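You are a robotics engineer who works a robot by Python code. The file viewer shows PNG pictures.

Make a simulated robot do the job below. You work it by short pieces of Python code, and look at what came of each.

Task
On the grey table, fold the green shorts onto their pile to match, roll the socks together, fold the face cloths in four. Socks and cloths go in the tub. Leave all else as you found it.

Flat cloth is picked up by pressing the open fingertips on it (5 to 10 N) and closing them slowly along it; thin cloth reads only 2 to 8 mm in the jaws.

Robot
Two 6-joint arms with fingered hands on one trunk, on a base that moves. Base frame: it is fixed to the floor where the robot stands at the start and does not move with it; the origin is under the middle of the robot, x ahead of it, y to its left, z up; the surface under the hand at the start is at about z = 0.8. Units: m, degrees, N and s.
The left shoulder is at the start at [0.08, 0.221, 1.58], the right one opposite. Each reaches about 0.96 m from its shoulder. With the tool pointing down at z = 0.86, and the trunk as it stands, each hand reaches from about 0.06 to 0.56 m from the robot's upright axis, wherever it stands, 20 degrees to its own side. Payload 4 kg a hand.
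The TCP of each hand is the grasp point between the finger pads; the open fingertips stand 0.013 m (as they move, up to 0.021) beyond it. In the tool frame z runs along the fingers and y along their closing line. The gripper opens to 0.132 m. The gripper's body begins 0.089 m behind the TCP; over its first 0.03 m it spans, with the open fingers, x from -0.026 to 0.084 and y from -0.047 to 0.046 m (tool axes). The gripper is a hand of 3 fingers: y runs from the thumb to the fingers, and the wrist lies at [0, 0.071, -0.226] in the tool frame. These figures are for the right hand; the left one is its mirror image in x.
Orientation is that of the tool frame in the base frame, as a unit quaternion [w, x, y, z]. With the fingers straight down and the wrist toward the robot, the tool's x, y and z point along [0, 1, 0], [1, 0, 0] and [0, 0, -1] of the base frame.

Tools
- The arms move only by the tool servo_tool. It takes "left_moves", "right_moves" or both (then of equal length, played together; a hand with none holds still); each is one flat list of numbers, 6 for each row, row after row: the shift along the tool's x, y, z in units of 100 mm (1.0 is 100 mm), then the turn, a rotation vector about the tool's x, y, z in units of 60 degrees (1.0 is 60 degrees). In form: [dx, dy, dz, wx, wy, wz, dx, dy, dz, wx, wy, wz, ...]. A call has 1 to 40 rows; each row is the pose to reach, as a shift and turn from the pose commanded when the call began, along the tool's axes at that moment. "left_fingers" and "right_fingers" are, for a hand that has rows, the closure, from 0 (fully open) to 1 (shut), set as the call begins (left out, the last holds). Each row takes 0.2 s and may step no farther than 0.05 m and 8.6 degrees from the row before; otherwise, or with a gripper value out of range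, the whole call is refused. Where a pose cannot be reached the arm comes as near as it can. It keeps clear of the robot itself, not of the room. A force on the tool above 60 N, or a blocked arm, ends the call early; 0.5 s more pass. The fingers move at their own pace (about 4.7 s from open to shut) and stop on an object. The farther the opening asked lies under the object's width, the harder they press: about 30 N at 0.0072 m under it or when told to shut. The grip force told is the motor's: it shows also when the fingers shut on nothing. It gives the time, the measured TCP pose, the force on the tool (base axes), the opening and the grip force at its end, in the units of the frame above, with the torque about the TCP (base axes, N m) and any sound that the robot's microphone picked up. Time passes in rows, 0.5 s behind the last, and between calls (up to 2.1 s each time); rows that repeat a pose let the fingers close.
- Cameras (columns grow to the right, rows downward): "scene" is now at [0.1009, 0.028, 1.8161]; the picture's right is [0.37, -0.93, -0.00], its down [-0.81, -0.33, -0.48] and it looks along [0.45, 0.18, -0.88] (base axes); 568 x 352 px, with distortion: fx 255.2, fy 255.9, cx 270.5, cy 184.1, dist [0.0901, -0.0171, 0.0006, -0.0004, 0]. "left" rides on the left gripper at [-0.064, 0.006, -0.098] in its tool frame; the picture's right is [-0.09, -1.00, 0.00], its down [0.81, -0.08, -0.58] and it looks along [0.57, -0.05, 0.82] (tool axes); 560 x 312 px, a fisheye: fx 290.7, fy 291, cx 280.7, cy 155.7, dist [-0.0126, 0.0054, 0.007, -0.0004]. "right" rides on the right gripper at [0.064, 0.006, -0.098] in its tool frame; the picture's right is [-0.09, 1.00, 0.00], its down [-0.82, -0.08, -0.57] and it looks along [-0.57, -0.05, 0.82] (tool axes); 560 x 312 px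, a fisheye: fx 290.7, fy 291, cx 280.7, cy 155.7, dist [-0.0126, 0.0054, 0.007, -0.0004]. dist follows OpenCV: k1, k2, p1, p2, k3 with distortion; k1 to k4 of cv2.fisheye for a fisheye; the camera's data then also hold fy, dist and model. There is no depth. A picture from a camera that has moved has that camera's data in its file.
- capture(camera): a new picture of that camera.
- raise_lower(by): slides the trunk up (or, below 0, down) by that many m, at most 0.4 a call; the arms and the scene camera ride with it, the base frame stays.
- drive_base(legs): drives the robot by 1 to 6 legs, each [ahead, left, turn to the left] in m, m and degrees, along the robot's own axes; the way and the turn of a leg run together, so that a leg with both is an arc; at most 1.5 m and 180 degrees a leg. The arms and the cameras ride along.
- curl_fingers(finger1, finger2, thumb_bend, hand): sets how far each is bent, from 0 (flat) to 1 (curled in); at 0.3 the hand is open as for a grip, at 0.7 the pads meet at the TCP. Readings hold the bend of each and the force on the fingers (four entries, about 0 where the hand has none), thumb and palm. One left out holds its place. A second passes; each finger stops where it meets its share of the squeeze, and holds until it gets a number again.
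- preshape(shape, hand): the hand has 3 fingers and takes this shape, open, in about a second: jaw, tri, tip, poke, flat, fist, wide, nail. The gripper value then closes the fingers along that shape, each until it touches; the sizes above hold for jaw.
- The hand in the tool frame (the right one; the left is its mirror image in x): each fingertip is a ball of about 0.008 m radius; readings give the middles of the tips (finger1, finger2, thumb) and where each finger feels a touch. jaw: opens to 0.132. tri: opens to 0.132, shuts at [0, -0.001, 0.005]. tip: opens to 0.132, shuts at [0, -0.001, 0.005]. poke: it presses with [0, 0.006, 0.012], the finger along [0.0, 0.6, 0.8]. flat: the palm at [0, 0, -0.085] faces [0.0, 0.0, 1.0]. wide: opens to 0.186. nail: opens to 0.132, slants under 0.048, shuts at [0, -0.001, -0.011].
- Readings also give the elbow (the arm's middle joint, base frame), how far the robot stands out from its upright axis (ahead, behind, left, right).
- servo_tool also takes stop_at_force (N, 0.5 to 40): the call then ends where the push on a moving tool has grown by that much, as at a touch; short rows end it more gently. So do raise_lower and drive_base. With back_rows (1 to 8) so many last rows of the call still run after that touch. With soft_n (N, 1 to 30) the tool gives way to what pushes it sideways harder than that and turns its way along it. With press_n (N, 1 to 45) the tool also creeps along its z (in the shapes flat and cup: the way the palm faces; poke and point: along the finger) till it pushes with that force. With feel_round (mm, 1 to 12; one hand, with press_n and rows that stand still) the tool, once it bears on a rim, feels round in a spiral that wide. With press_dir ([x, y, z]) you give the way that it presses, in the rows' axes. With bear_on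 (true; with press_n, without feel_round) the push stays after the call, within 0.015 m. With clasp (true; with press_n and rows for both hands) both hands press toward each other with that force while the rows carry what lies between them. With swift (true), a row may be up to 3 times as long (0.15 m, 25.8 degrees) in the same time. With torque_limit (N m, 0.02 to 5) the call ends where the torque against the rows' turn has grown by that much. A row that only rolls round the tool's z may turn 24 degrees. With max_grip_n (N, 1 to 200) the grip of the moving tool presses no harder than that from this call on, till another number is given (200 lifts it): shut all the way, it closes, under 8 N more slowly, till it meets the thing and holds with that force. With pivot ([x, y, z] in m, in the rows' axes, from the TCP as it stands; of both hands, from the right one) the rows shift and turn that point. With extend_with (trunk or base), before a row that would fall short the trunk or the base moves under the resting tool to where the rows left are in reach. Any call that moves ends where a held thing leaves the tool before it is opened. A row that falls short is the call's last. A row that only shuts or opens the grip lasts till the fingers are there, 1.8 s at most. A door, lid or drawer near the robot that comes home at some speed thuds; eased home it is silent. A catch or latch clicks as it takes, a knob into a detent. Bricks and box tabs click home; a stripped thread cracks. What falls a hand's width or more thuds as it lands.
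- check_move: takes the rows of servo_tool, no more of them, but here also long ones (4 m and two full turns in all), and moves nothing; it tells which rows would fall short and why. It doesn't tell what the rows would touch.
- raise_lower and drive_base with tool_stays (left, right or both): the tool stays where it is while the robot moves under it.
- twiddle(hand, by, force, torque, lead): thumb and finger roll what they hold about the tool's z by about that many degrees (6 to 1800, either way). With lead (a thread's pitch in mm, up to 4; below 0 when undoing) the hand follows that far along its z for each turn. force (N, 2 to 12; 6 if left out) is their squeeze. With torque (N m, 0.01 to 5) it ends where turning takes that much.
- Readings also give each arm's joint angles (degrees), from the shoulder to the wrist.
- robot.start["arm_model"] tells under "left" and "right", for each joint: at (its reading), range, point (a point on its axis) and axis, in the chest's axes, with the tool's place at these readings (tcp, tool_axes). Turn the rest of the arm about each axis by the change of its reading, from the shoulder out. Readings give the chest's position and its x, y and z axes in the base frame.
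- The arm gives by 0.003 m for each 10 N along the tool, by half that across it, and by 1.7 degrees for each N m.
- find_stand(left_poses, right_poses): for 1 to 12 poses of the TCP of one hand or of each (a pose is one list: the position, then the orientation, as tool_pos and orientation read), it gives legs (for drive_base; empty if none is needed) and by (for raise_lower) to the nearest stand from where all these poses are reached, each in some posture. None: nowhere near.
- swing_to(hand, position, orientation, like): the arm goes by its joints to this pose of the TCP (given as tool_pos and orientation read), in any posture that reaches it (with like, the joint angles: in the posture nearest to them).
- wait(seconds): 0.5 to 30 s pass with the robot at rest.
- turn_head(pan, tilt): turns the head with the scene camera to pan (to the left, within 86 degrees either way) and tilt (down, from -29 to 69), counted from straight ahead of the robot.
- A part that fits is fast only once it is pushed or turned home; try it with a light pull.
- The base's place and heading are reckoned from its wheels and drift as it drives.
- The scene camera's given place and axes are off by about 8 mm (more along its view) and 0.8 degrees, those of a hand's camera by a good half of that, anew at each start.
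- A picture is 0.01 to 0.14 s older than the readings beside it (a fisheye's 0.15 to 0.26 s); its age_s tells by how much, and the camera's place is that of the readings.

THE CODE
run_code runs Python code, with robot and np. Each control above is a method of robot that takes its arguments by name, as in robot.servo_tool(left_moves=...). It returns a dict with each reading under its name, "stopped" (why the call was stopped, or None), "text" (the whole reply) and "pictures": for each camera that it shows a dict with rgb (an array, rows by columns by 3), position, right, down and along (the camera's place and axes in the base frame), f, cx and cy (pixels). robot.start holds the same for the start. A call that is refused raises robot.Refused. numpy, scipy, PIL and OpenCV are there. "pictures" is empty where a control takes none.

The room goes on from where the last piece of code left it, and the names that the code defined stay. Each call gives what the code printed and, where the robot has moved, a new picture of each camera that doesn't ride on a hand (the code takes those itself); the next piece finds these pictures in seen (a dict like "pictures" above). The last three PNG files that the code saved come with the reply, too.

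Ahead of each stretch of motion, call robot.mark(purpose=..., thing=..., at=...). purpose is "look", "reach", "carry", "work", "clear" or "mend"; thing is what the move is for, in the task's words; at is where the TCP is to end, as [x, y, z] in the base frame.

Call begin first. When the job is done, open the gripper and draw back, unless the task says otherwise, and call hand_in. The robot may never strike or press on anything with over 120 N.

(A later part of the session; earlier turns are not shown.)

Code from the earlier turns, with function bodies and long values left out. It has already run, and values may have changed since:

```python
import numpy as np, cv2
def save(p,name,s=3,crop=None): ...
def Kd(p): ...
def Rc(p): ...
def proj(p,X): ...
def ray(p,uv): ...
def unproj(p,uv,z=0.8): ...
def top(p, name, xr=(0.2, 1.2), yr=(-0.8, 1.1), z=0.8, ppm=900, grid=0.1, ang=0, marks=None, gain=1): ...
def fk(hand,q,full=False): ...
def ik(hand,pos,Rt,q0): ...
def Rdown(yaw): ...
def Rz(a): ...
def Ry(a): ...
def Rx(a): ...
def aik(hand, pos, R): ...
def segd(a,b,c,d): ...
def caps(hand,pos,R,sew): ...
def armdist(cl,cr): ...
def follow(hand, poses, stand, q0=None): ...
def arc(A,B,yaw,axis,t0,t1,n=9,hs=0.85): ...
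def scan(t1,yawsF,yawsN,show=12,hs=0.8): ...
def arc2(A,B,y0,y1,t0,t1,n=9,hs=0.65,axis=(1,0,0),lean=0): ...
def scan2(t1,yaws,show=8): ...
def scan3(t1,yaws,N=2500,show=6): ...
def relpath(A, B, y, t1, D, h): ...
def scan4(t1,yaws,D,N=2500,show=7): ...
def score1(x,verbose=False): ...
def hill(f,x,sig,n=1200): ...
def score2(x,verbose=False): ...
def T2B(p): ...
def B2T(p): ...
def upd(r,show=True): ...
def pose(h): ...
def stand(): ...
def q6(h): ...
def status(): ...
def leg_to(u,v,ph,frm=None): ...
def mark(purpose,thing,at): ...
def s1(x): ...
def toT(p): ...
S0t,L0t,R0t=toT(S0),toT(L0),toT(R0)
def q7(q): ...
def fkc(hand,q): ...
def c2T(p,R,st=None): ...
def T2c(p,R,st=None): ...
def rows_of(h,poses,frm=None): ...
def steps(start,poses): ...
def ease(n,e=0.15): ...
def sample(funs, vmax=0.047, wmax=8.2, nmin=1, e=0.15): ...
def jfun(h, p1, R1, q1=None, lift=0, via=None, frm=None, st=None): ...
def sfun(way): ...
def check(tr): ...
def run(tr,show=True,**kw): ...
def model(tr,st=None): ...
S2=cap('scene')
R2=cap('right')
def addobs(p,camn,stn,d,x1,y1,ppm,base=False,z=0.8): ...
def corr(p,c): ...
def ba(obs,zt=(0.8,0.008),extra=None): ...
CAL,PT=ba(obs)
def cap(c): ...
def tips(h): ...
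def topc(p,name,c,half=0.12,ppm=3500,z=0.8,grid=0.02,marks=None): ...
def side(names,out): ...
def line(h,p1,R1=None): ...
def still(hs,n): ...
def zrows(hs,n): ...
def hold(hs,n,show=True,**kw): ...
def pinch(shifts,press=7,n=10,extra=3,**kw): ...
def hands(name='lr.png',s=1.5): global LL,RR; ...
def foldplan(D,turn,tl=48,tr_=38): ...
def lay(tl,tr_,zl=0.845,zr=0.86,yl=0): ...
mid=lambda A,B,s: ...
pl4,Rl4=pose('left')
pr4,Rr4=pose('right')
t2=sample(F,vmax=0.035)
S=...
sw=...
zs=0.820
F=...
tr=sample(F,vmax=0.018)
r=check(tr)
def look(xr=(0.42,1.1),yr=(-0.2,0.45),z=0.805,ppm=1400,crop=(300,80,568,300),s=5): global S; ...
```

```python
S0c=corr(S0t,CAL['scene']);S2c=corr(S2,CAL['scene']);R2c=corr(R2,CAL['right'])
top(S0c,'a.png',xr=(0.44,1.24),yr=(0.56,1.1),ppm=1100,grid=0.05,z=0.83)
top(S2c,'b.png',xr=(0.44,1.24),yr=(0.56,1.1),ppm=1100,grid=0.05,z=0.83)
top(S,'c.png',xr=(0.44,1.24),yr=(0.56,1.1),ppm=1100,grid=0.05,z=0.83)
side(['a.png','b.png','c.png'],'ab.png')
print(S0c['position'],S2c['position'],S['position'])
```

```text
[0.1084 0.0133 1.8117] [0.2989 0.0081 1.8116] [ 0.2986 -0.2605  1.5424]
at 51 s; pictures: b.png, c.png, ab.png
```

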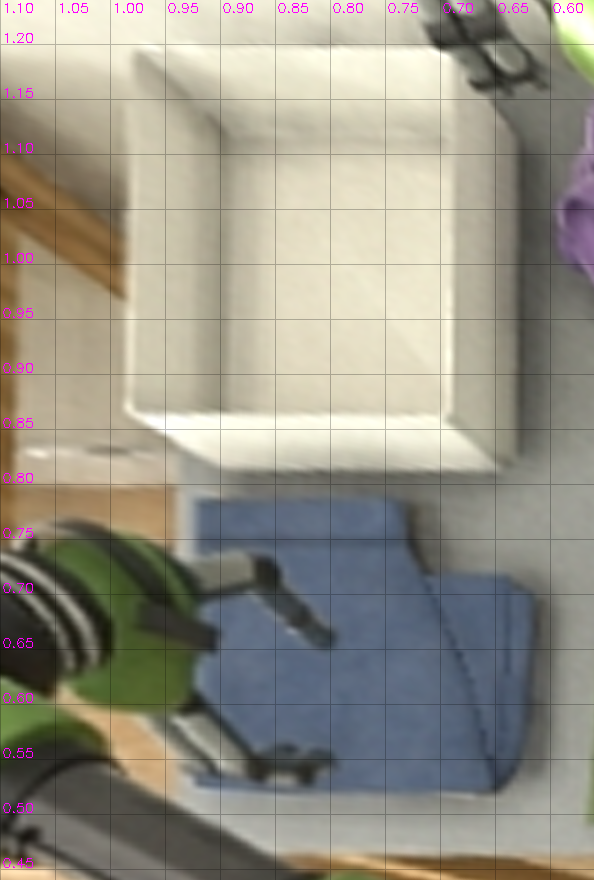

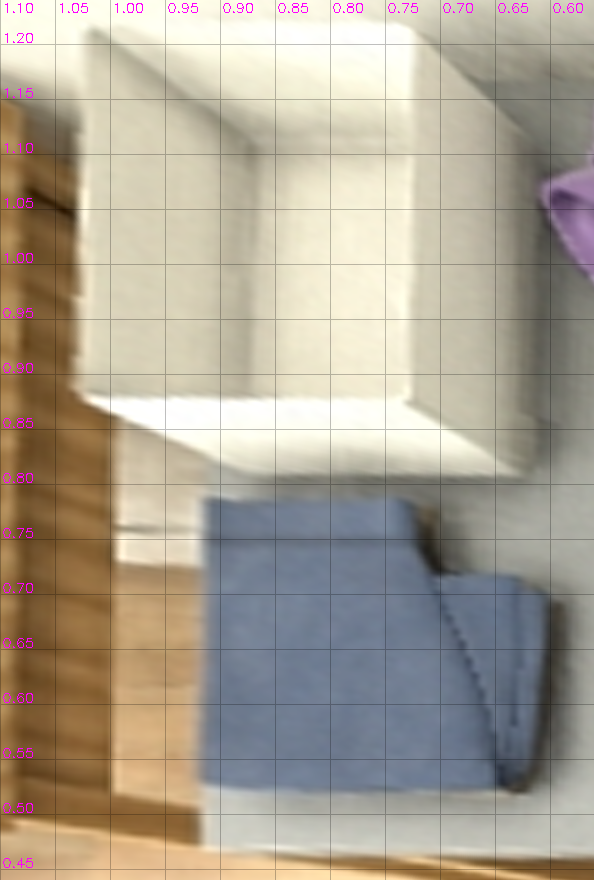

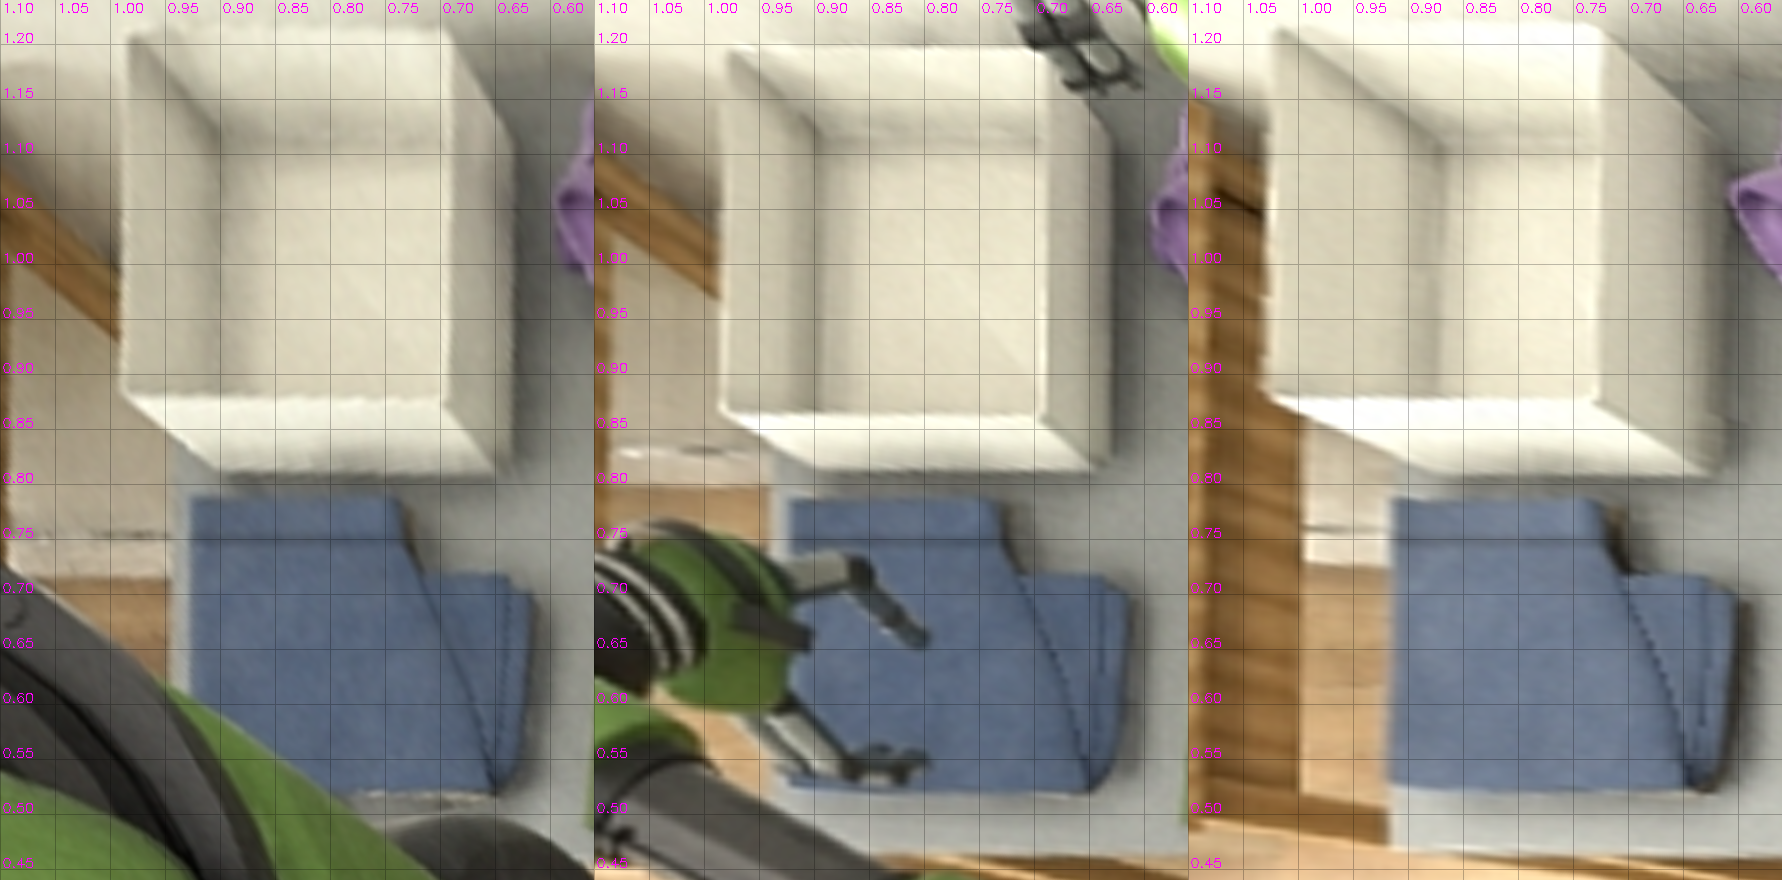

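```python
def pair(way,vl,vr,yl,yr):
    return ([(np.array([u,vl,z]),Ry(-t)@Rdown(yl)) for u,z,t in way],[(np.array([u,vr,z]),Ry(-t)@Rdown(yr)) for u,z,t in way])
QL=np.array([-20,30,70,20,-60,150]);QR=np.array([10,30,70,-30,-70,-130])
def evalpair(pl,pr,st,verbose=False):
    N=follow('left',pl,st,QL);F=follow('right',pr,st,QR)
    if F[1] is None or N[1] is None: return -100
    d=min(armdist(caps('right',*a),caps('left',*b)) for a,b in zip(F[2],N[2]))
    if verbose: print(np.round(N[1].T).astype(int),'\n',np.round(F[1].T).astype(int),d)
    if N[1][0,5]<0 or F[1][0,5]>0: return -50
    return min(F[0],N[0],d*400)
def sA(x,verbose=False):
    if x[0]>0.31 or x[4]<158 or x[5]>202: return -200
    pl,pr=pair(((0.95,0.88,0),(0.95,0.813,-3),(0.925,0.813,-3),(0.84,0.92,0),(0.75,1.03,10)),0.235,0.105,x[4],x[5])
    return evalpair(pl,pr,x[:4],verbose)-0.1*(180-x[4])-0.1*(x[5]-180)
xA,b=hill(sA,[0.3,-0.05,20,1.38,166,192],[.02,.04,6,.04,4,4],700);print(xA,b);sA(xA,True)
def sB(x,verbose=False):
    if x[0]>0.31 or x[4]>45 or x[3]>1.585: return -200
    t=x[4]
    pl,pr=pair(((0.72,1.29,t),(0.62,1.16,t*.8),(0.52,1.05,t*.5),(0.63,0.95,t*.4),(0.745,0.84,10)),0.908,0.778,xA[4],xA[5])
    return evalpair(pl,pr,x[:4],verbose)-0.1*t
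for x0 in([0.15,0.6,20,1.55,20],[0.2,0.4,40,1.45,30]):
    xB,b=hill(sB,x0,[.03,.05,6,.04,5],700);print(xB,b);sB(xB,True)
```

```text
[  0.3021  -0.1009  20.6718   1.3806 170.4208 180.7554] 10.966531965083437
[[ -9 -10  -9  -7  -2]
 [ 36  41  34  20  10]
 [ 61  43  54  95 126]
 [ 15  17  16  15  20]
 [-60 -49 -54 -77 -90]
 [156 152 154 158 160]] 
 [[ -21  -21  -22  -30  -43]
 [  32   35   31   21   18]
 [  67   53   60   92  114]
 [ -27  -27  -27  -29  -44]
 [ -70  -61  -64  -86 -100]
 [-136 -132 -132 -135 -138]] 0.030000000000000027
[ 0.1485  0.5893 20.8261  1.5478 26.5223] 6.786685969055776
[[ -7  -4   0  -6 -10]
 [ 23   2 -15   1  30]
 [118 125 124  92  32]
 [ 19  22  26  23  47]
 [-77 -69 -62 -48 -20]
 [163 156 147 147 120]] 
 [[ -34  -44  -54  -38  -27]
 [  26   10    1    7   28]
 [ 113  114  108   85   36]
 [ -48  -52  -50  -45  -58]
 [ -87  -87  -90  -68  -41]
 [-148 -132 -115 -114  -95]] 0.023749937280733567
[   0.0255    0.6286    4.3876    1.1792 -623.6852] -37.6314750459899
at 51 s; pictures: none, as the robot has not moved
```

```python
mark('reach','green shorts',[0.95,0.105,0.89])
upd(robot.raise_lower(by=0.07),False)
upd(robot.drive_base(legs=[leg_to(0.30,-0.10,21)]))
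S=cap('scene');top(S,'t.png',xr=(0.42,1.1),yr=(-0.2,0.45),ppm=1600,grid=0.05,z=0.805)
```

```text
t 54.7 stopped None stand [ 0.2974 -0.1098 21.5     1.3804]
left p [0.7003, -0.1193, 0.9403] z [ 0. -0. -1.] yaw 129.1 F [1.0, 0.1, -0.6] w 0.1256 g 0.0 ff [0.0, 0.1, 0.1, 0.1, 0.0, 0.0] q [-49   9 113  15 -85 160]
right p [0.9667, -0.2983, 0.9387] z [ 0.  0. -1.] yaw 141.1 F [0.0, 0.0, 0.4] w 0.1252 g 0.1 ff [0.0, 0.0, 0.0, 0.0, 0.0, 0.1] q [  17   16  103  -26  -88 -143]
at 55 s; pictures: scene, t.png
```

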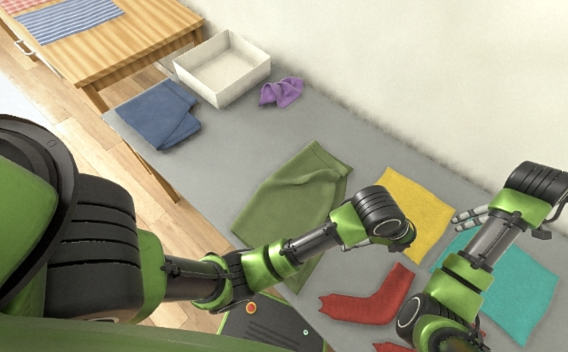

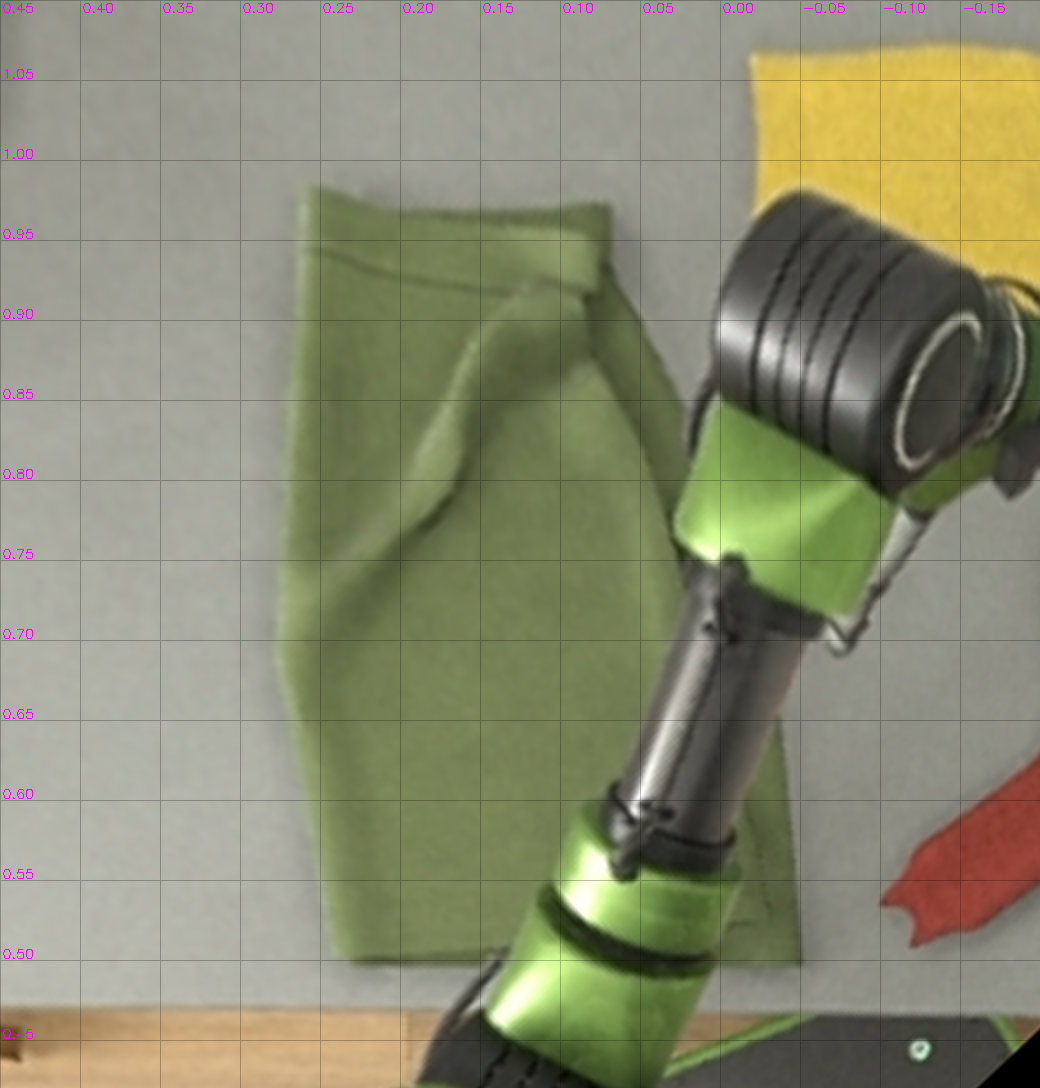

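```python
YL,YR=169,187
RL=Ry(3)@Rdown(YL);RR_=Ry(3)@Rdown(YR)
print('thumb lower?',(RL@np.array([0,-0.033,0]))[2])
F={'left':jfun('left',[0.945,0.232,0.875],RL,QL),'right':jfun('right',[0.945,0.10,0.875],RR_,QR)}
tr=sample(F);model(tr);r=check(tr)
if 'every row' in r['text']:
    mark('reach','green shorts',[0.945,0.10,0.875])
    run(tr,left_fingers=0.62,right_fingers=0.62);hands()
    S=cap('scene');top(S,'t.png',xr=(0.42,1.1),yr=(-0.2,0.45),ppm=1600,grid=0.05,z=0.805)
    topc(LL,'a.png',[0.92,0.18],half=0.14,ppm=3000,marks=np.r_[tips('left'),tips('right')],z=0.806);topc(RR,'b.png',[0.92,0.18],half=0.14,ppm=3000,marks=np.r_[tips('left'),tips('right')],z=0.806);side(['a.png','b.png'],'ab.png')
    import os;os.remove('a.png');os.remove('b.png')
```

```text
thumb lower? -0.0016953551115534377
left 11 margin 12.7 (array([-46.,  12.,  55.,  15., -83., 154.]), array([-10.,  40., 109.,  16., -61., 159.])) zmin 0.875
right 11 margin 28.5 (array([ -19.,   18.,   66.,  -26.,  -86., -144.]), array([  15.,   33.,  100.,  -21.,  -68., -143.])) zmin 0.875
armdist 0.026
check: every row is in reach
left fingertips at the last pose, as now bent (base frame): [[0.81, 0.428, 0.872], [0.81, 0.404, 0.874], [0.953, 0.417, 0.867]]
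right fingertips at the last pose, as now bent (base frame): [[0.843, 0.253, 0.873], [0.836, 0.277, 0.873], [0.974, 0.31, 0.866]]
t 58.3 stopped None stand [ 0.2974 -0.1096 21.5     1.3804]
left p [0.9469, 0.2324, 0.8752] z [-0.05 -0.   -1.  ] yaw 168.9 F [1.1, -0.1, 0.4] w 0.049 g 0.0 ff [0.0, 0.1, 0.1, 0.1, 0.0, 0.1] q [-10  38  57  16 -62 154]
right p [0.9457, 0.1008, 0.8734] z [-0.05 -0.   -1.  ] yaw -173.3 F [0.4, -0.1, 0.4] w 0.0507 g 0.1 ff [0.0, 0.0, 0.1, 0.0, 0.1, 0.0] q [ -20   32   68  -21  -69 -143]
11 rows; ["left joints allow a turn about the tool's z of: [60.0, -10.0]", "right joints allow a turn about the tool's z of: [70.0, -20.0]"]
at 58 s; pictures: scene, lr.png, t.png, ab.png
```

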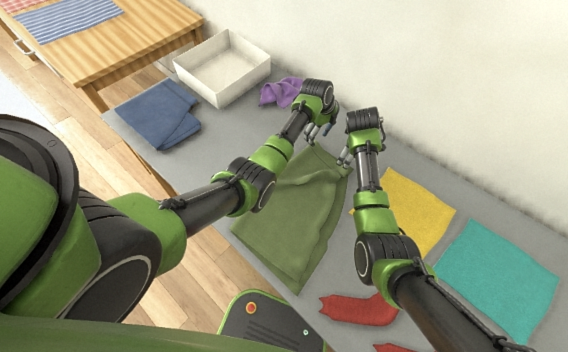

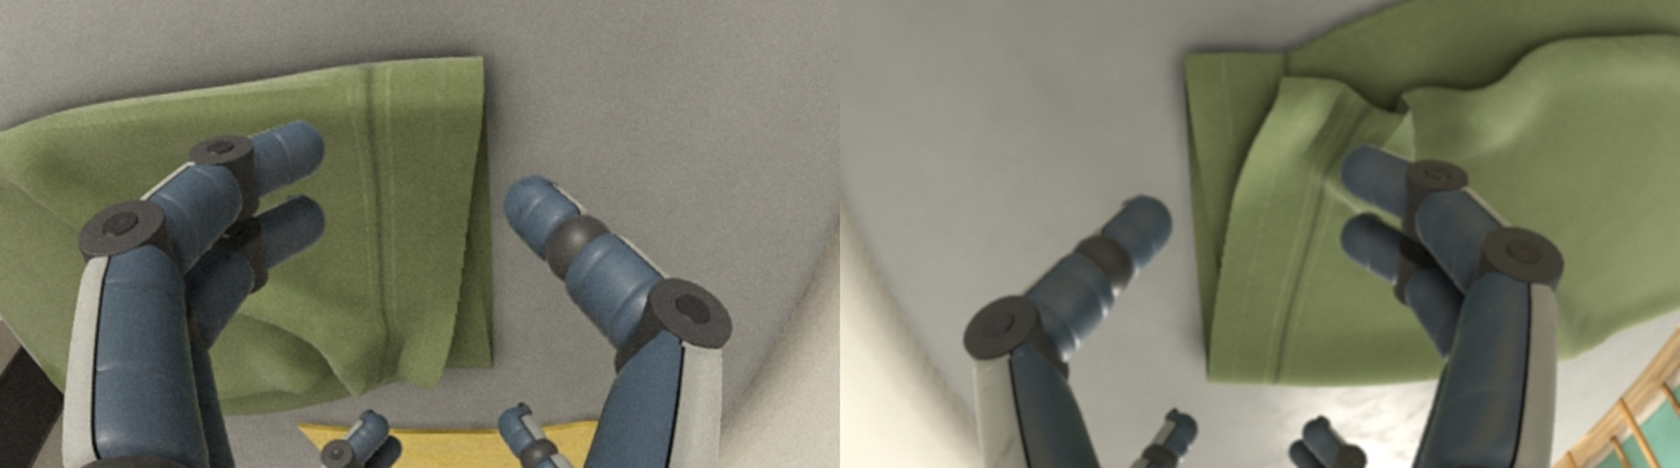

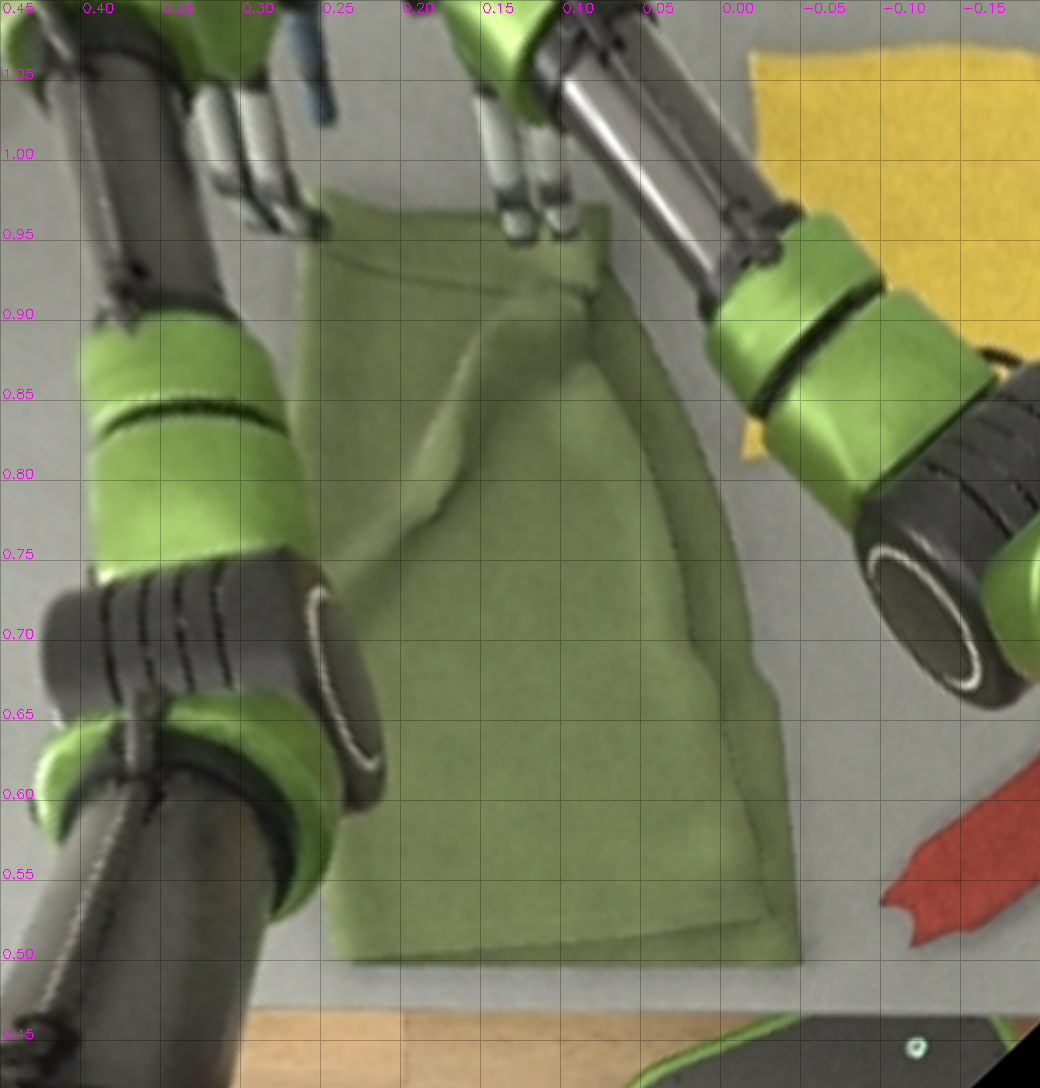

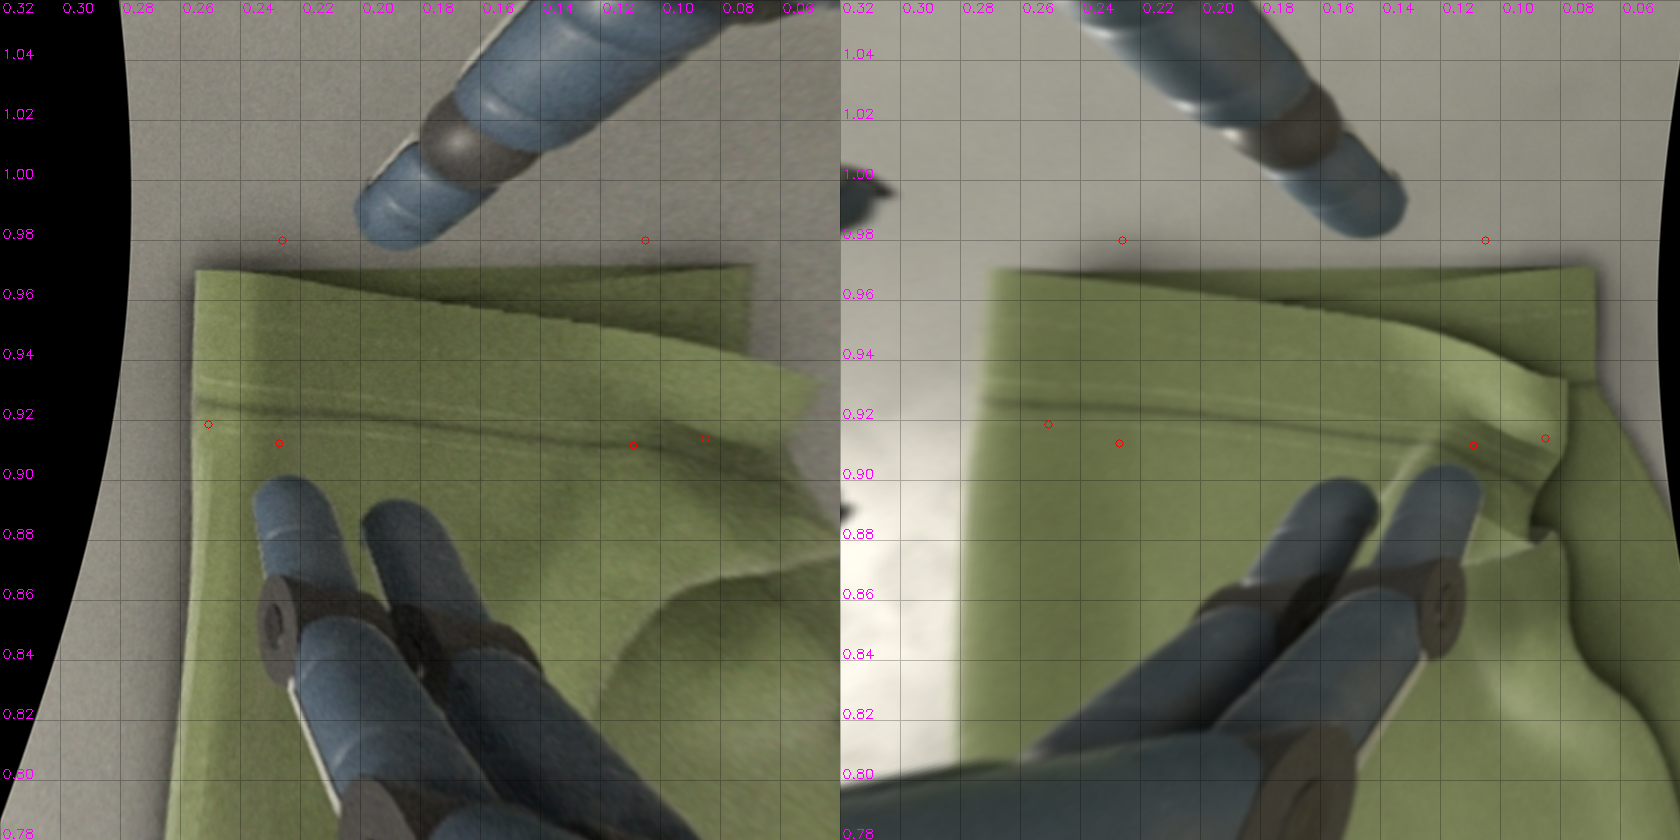

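```python
F={'left':sfun([pose('left'),([0.947,0.229,0.85],RL),([0.947,0.229,0.83],RL),([0.947,0.229,0.822],RL),([0.947,0.229,0.822],RL),([0.947,0.229,0.822],RL)]),
   'right':sfun([pose('right'),([0.85,0.115,0.865],RR_),([0.825,0.12,0.83],RR_),([0.85,0.116,0.8215],RR_),([0.90,0.106,0.8215],RR_),([0.95,0.097,0.8215],RR_)])}
tr=sample(F,vmax=0.022);model(tr);r=check(tr)
if 'every row' in r['text']:
    mark('reach','green shorts',[0.95,0.097,0.8215])
    run(tr);hands()
    topc(LL,'a.png',[0.92,0.18],half=0.14,ppm=3000,marks=np.r_[tips('left'),tips('right')],z=0.806);topc(RR,'b.png',[0.92,0.18],half=0.14,ppm=3000,marks=np.r_[tips('left'),tips('right')],z=0.806);side(['a.png','b.png'],'ab.png')
    os.remove('a.png');os.remove('b.png')
```

```text
left 13 margin 18.4 (array([-10.,  40.,  42.,  16., -60., 151.]), array([-10.,  42.,  53.,  18., -50., 154.])) zmin 0.822
right 13 margin 29.4 (array([ -30.,   21.,   56.,  -26.,  -76., -143.]), array([ -19.,   34.,   81.,  -22.,  -60., -133.])) zmin 0.822
armdist 0.001
check: every row is in reach
left fingertips at the last pose, as now bent (base frame): [[0.85, 0.425, 0.817], [0.849, 0.401, 0.819], [0.916, 0.414, 0.816]]
right fingertips at the last pose, as now bent (base frame): [[0.884, 0.263, 0.819], [0.876, 0.285, 0.819], [0.943, 0.296, 0.816]]
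t 61.3 stopped None stand [ 0.2974 -0.1096 21.5     1.3804]
left p [0.9468, 0.2289, 0.8219] z [-0.05  0.   -1.  ] yaw 168.9 F [1.1, -0.6, 1.2] w 0.0496 g 0.2 ff [0.0, 0.1, 0.0, 0.1, 0.1, 0.0] q [-10  39  47  17 -52 152]
right p [0.9496, 0.0969, 0.8224] z [-0.05 -0.   -1.  ] yaw -172.7 F [-1.9, -0.1, 0.6] w 0.0503 g 0.0 ff [0.1, 0.1, 0.0, 0.0, 0.0, 0.0] q [ -19   32   60  -22  -61 -141]
13 rows; ["left joints allow a turn about the tool's z of: [40.0, -10.0]", "right joints allow a turn about the tool's z of: [60.0, -20.0]"]
at 62 s; pictures: scene, lr.png, ab.png
```

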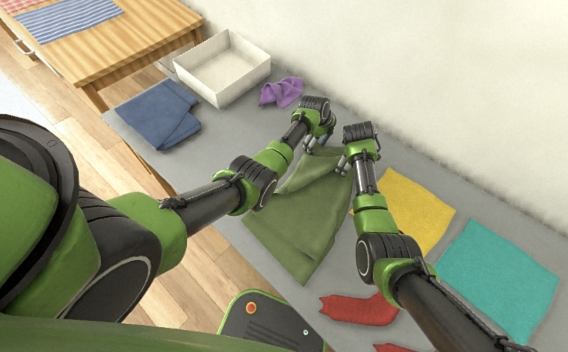

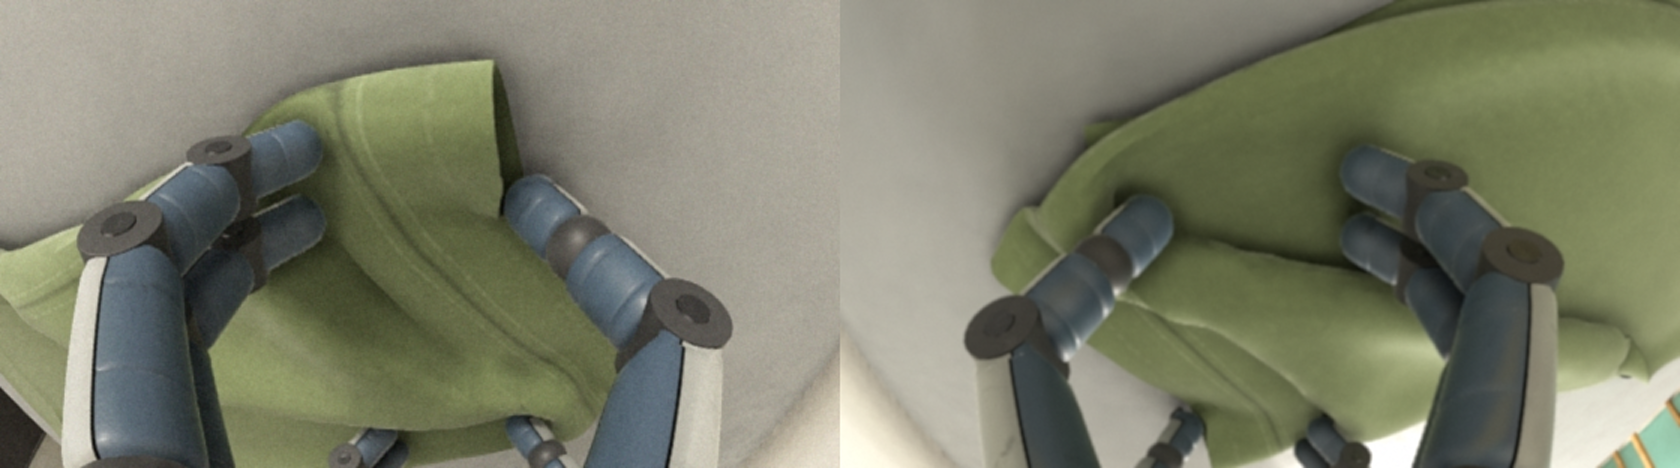

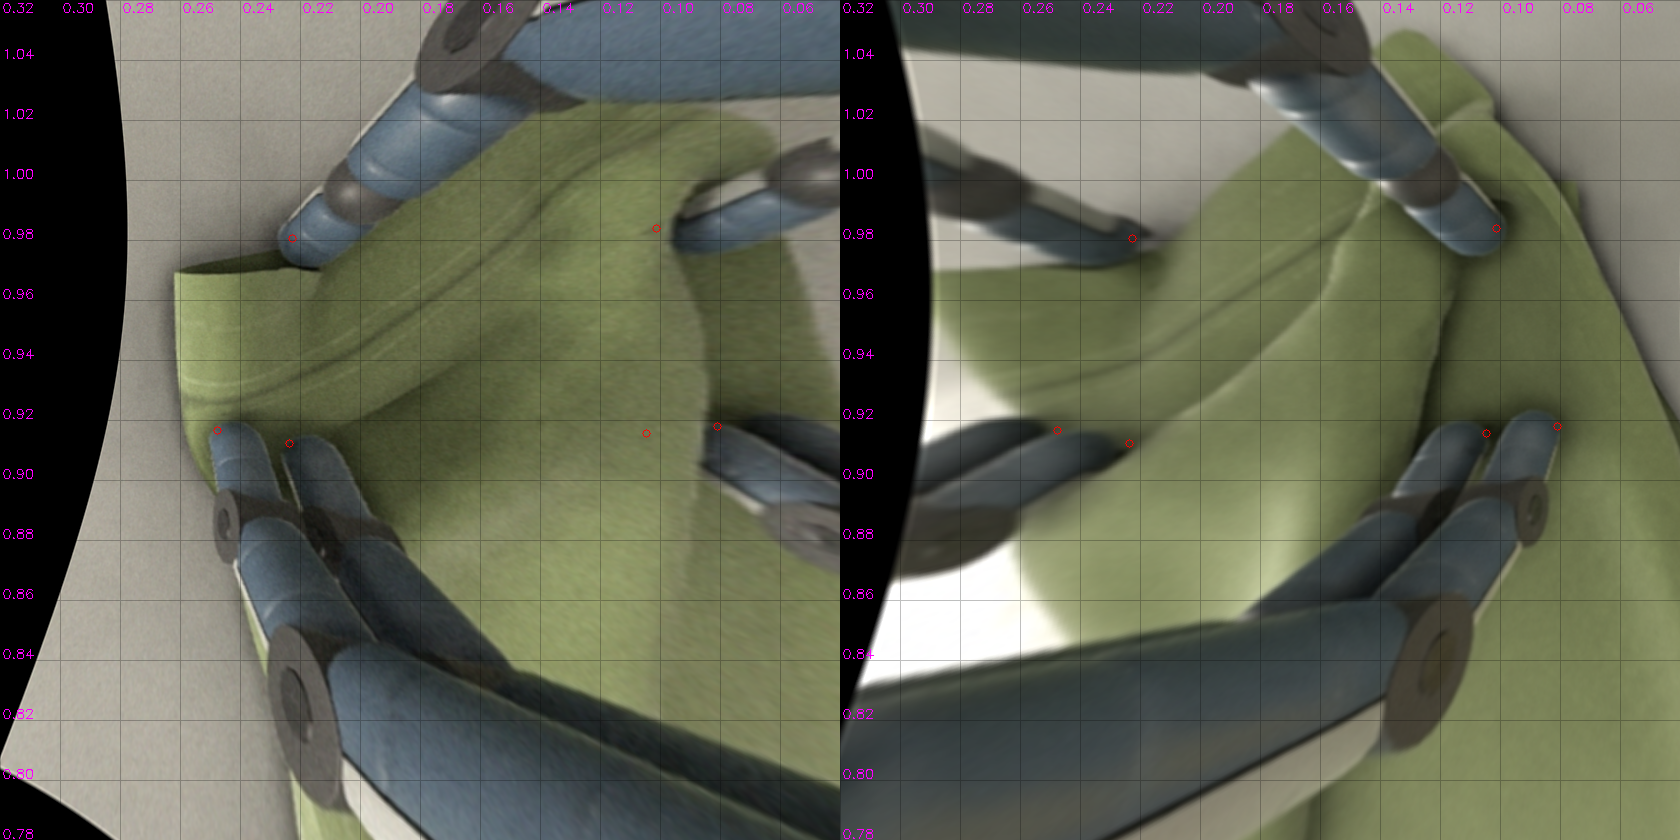

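```python
S=cap('scene');top(S,'t.png',xr=(0.42,1.1),yr=(-0.2,0.45),ppm=1500,grid=0.05,z=0.805);save(RR,'r.png',3)
```

```text
at 62 s; pictures: t.png, r.png
```

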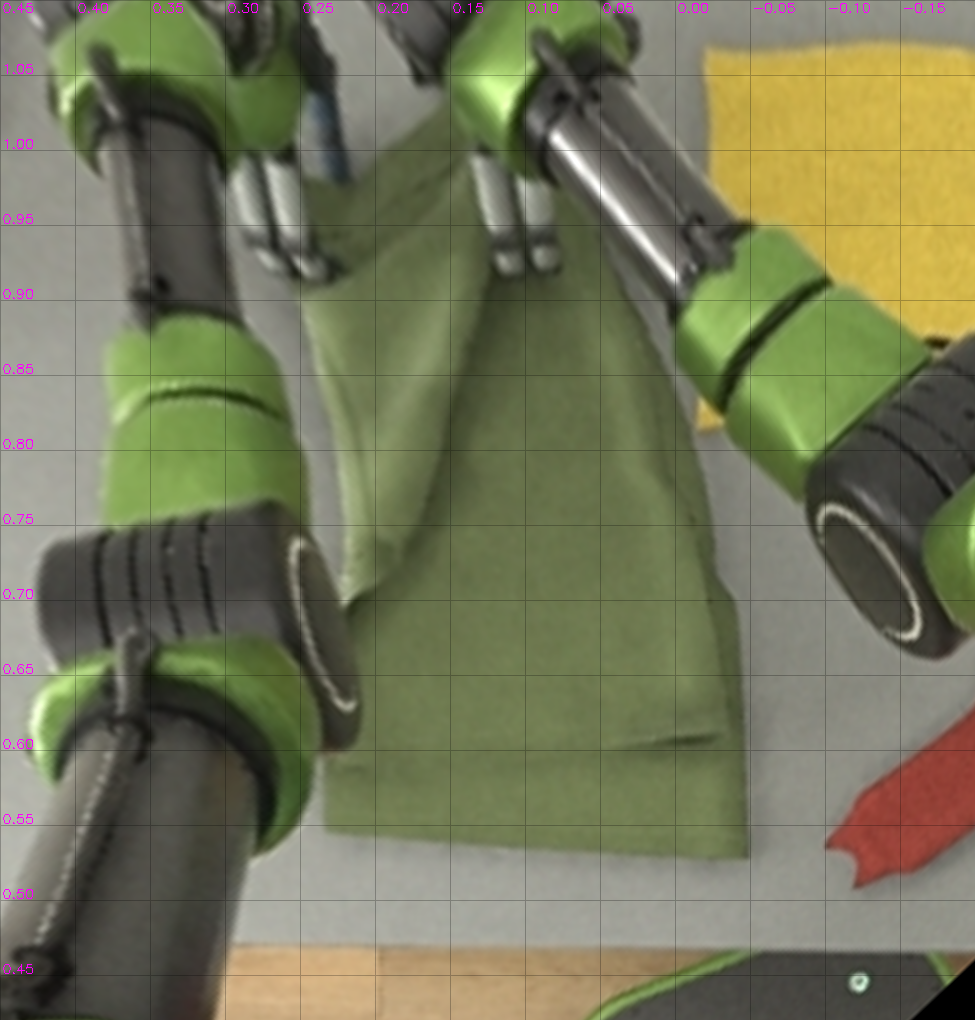

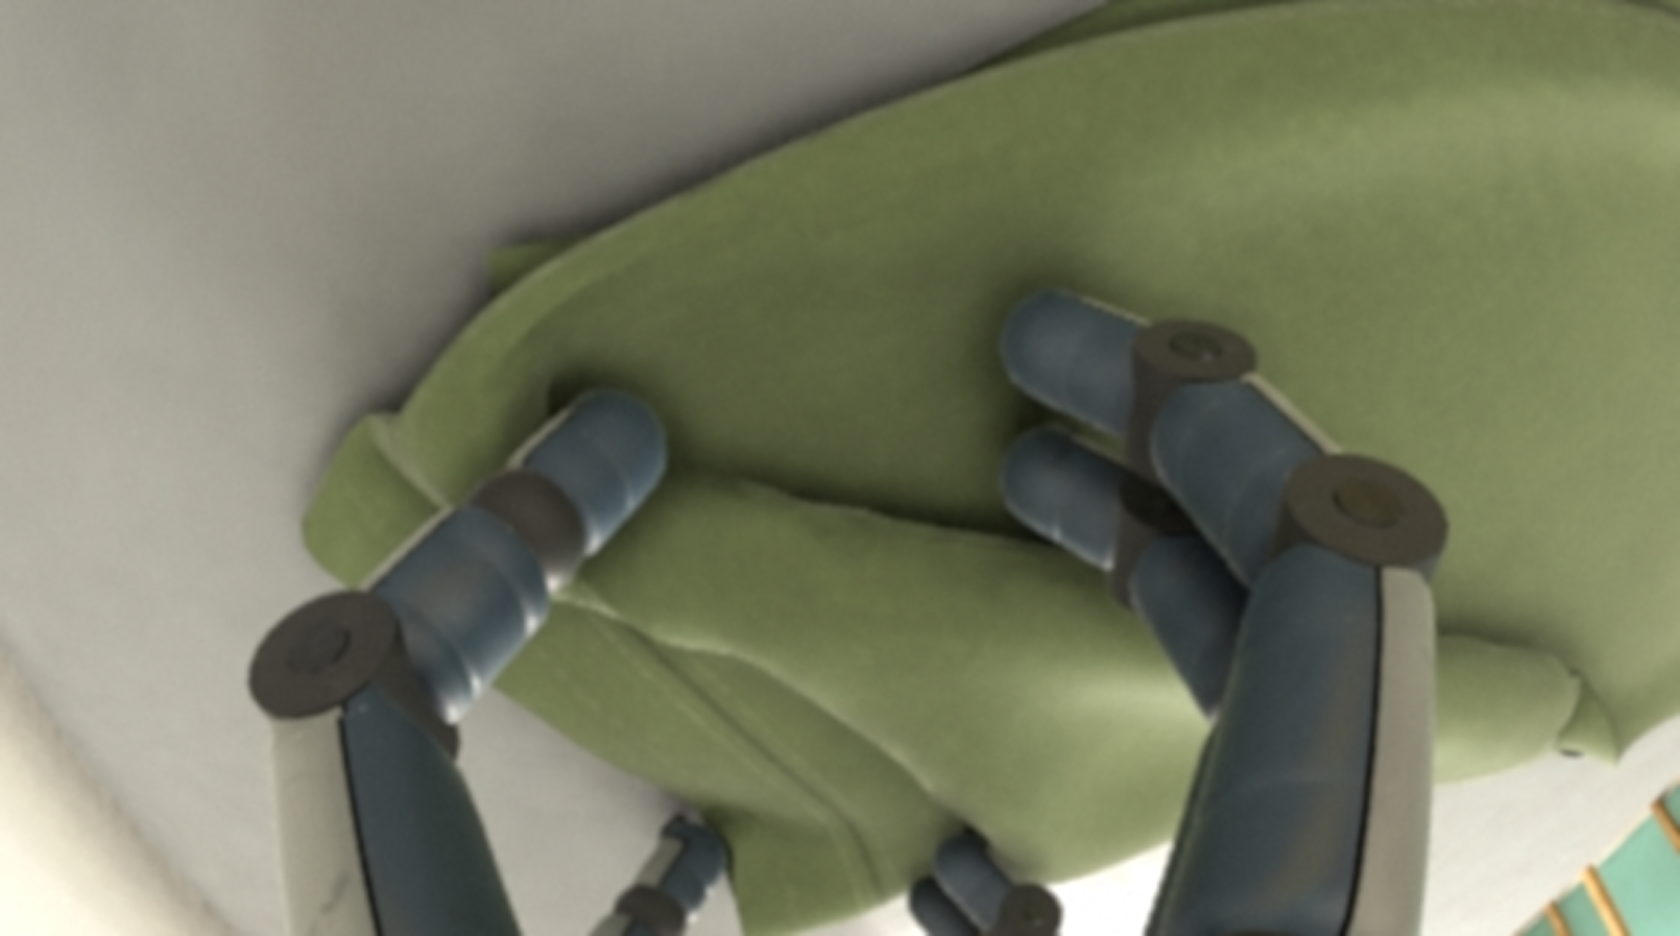

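```python
mark('mend','green shorts',[0.865,0.108,0.8215])
run(sample({'right':line('right',[0.865,0.108,0.8215])},vmax=0.016));hands()
def two(c,half=0.14,z=0.806):
    m=np.r_[tips('left'),tips('right')]
    topc(LL,'a.png',c,half=half,ppm=int(420/half),marks=m,z=z);topc(RR,'b.png',c,half=half,ppm=int(420/half),marks=m,z=z);side(['a.png','b.png'],'ab.png')
    os.remove('a.png');os.remove('b.png')
two([0.92,0.18])
S=cap('scene');top(S,'t.png',xr=(0.42,1.1),yr=(-0.2,0.45),ppm=1500,grid=0.05,z=0.805)
```

```text
t 63.3 stopped None stand [ 0.2974 -0.1096 21.5     1.3804]
left p [0.9468, 0.2289, 0.8218] z [-0.05  0.   -1.  ] yaw 168.9 F [0.8, -0.3, 1.0] w 0.0497 g 0.1 ff [0.1, 0.0, 0.1, 0.0, 0.1, 0.0] q [-10  39  47  17 -52 152]
right p [0.8653, 0.1076, 0.8214] z [-0.05 -0.   -1.  ] yaw -172.8 F [1.0, -0.2, 0.5] w 0.0505 g 0.0 ff [0.0, 0.1, 0.0, 0.0, 0.0, 0.1] q [ -26   22   75  -25  -69 -136]
6 rows; ["right joints allow a turn about the tool's z of: [40.0, -30.0]"]
at 63 s; pictures: scene, lr.png, ab.png, t.png
```

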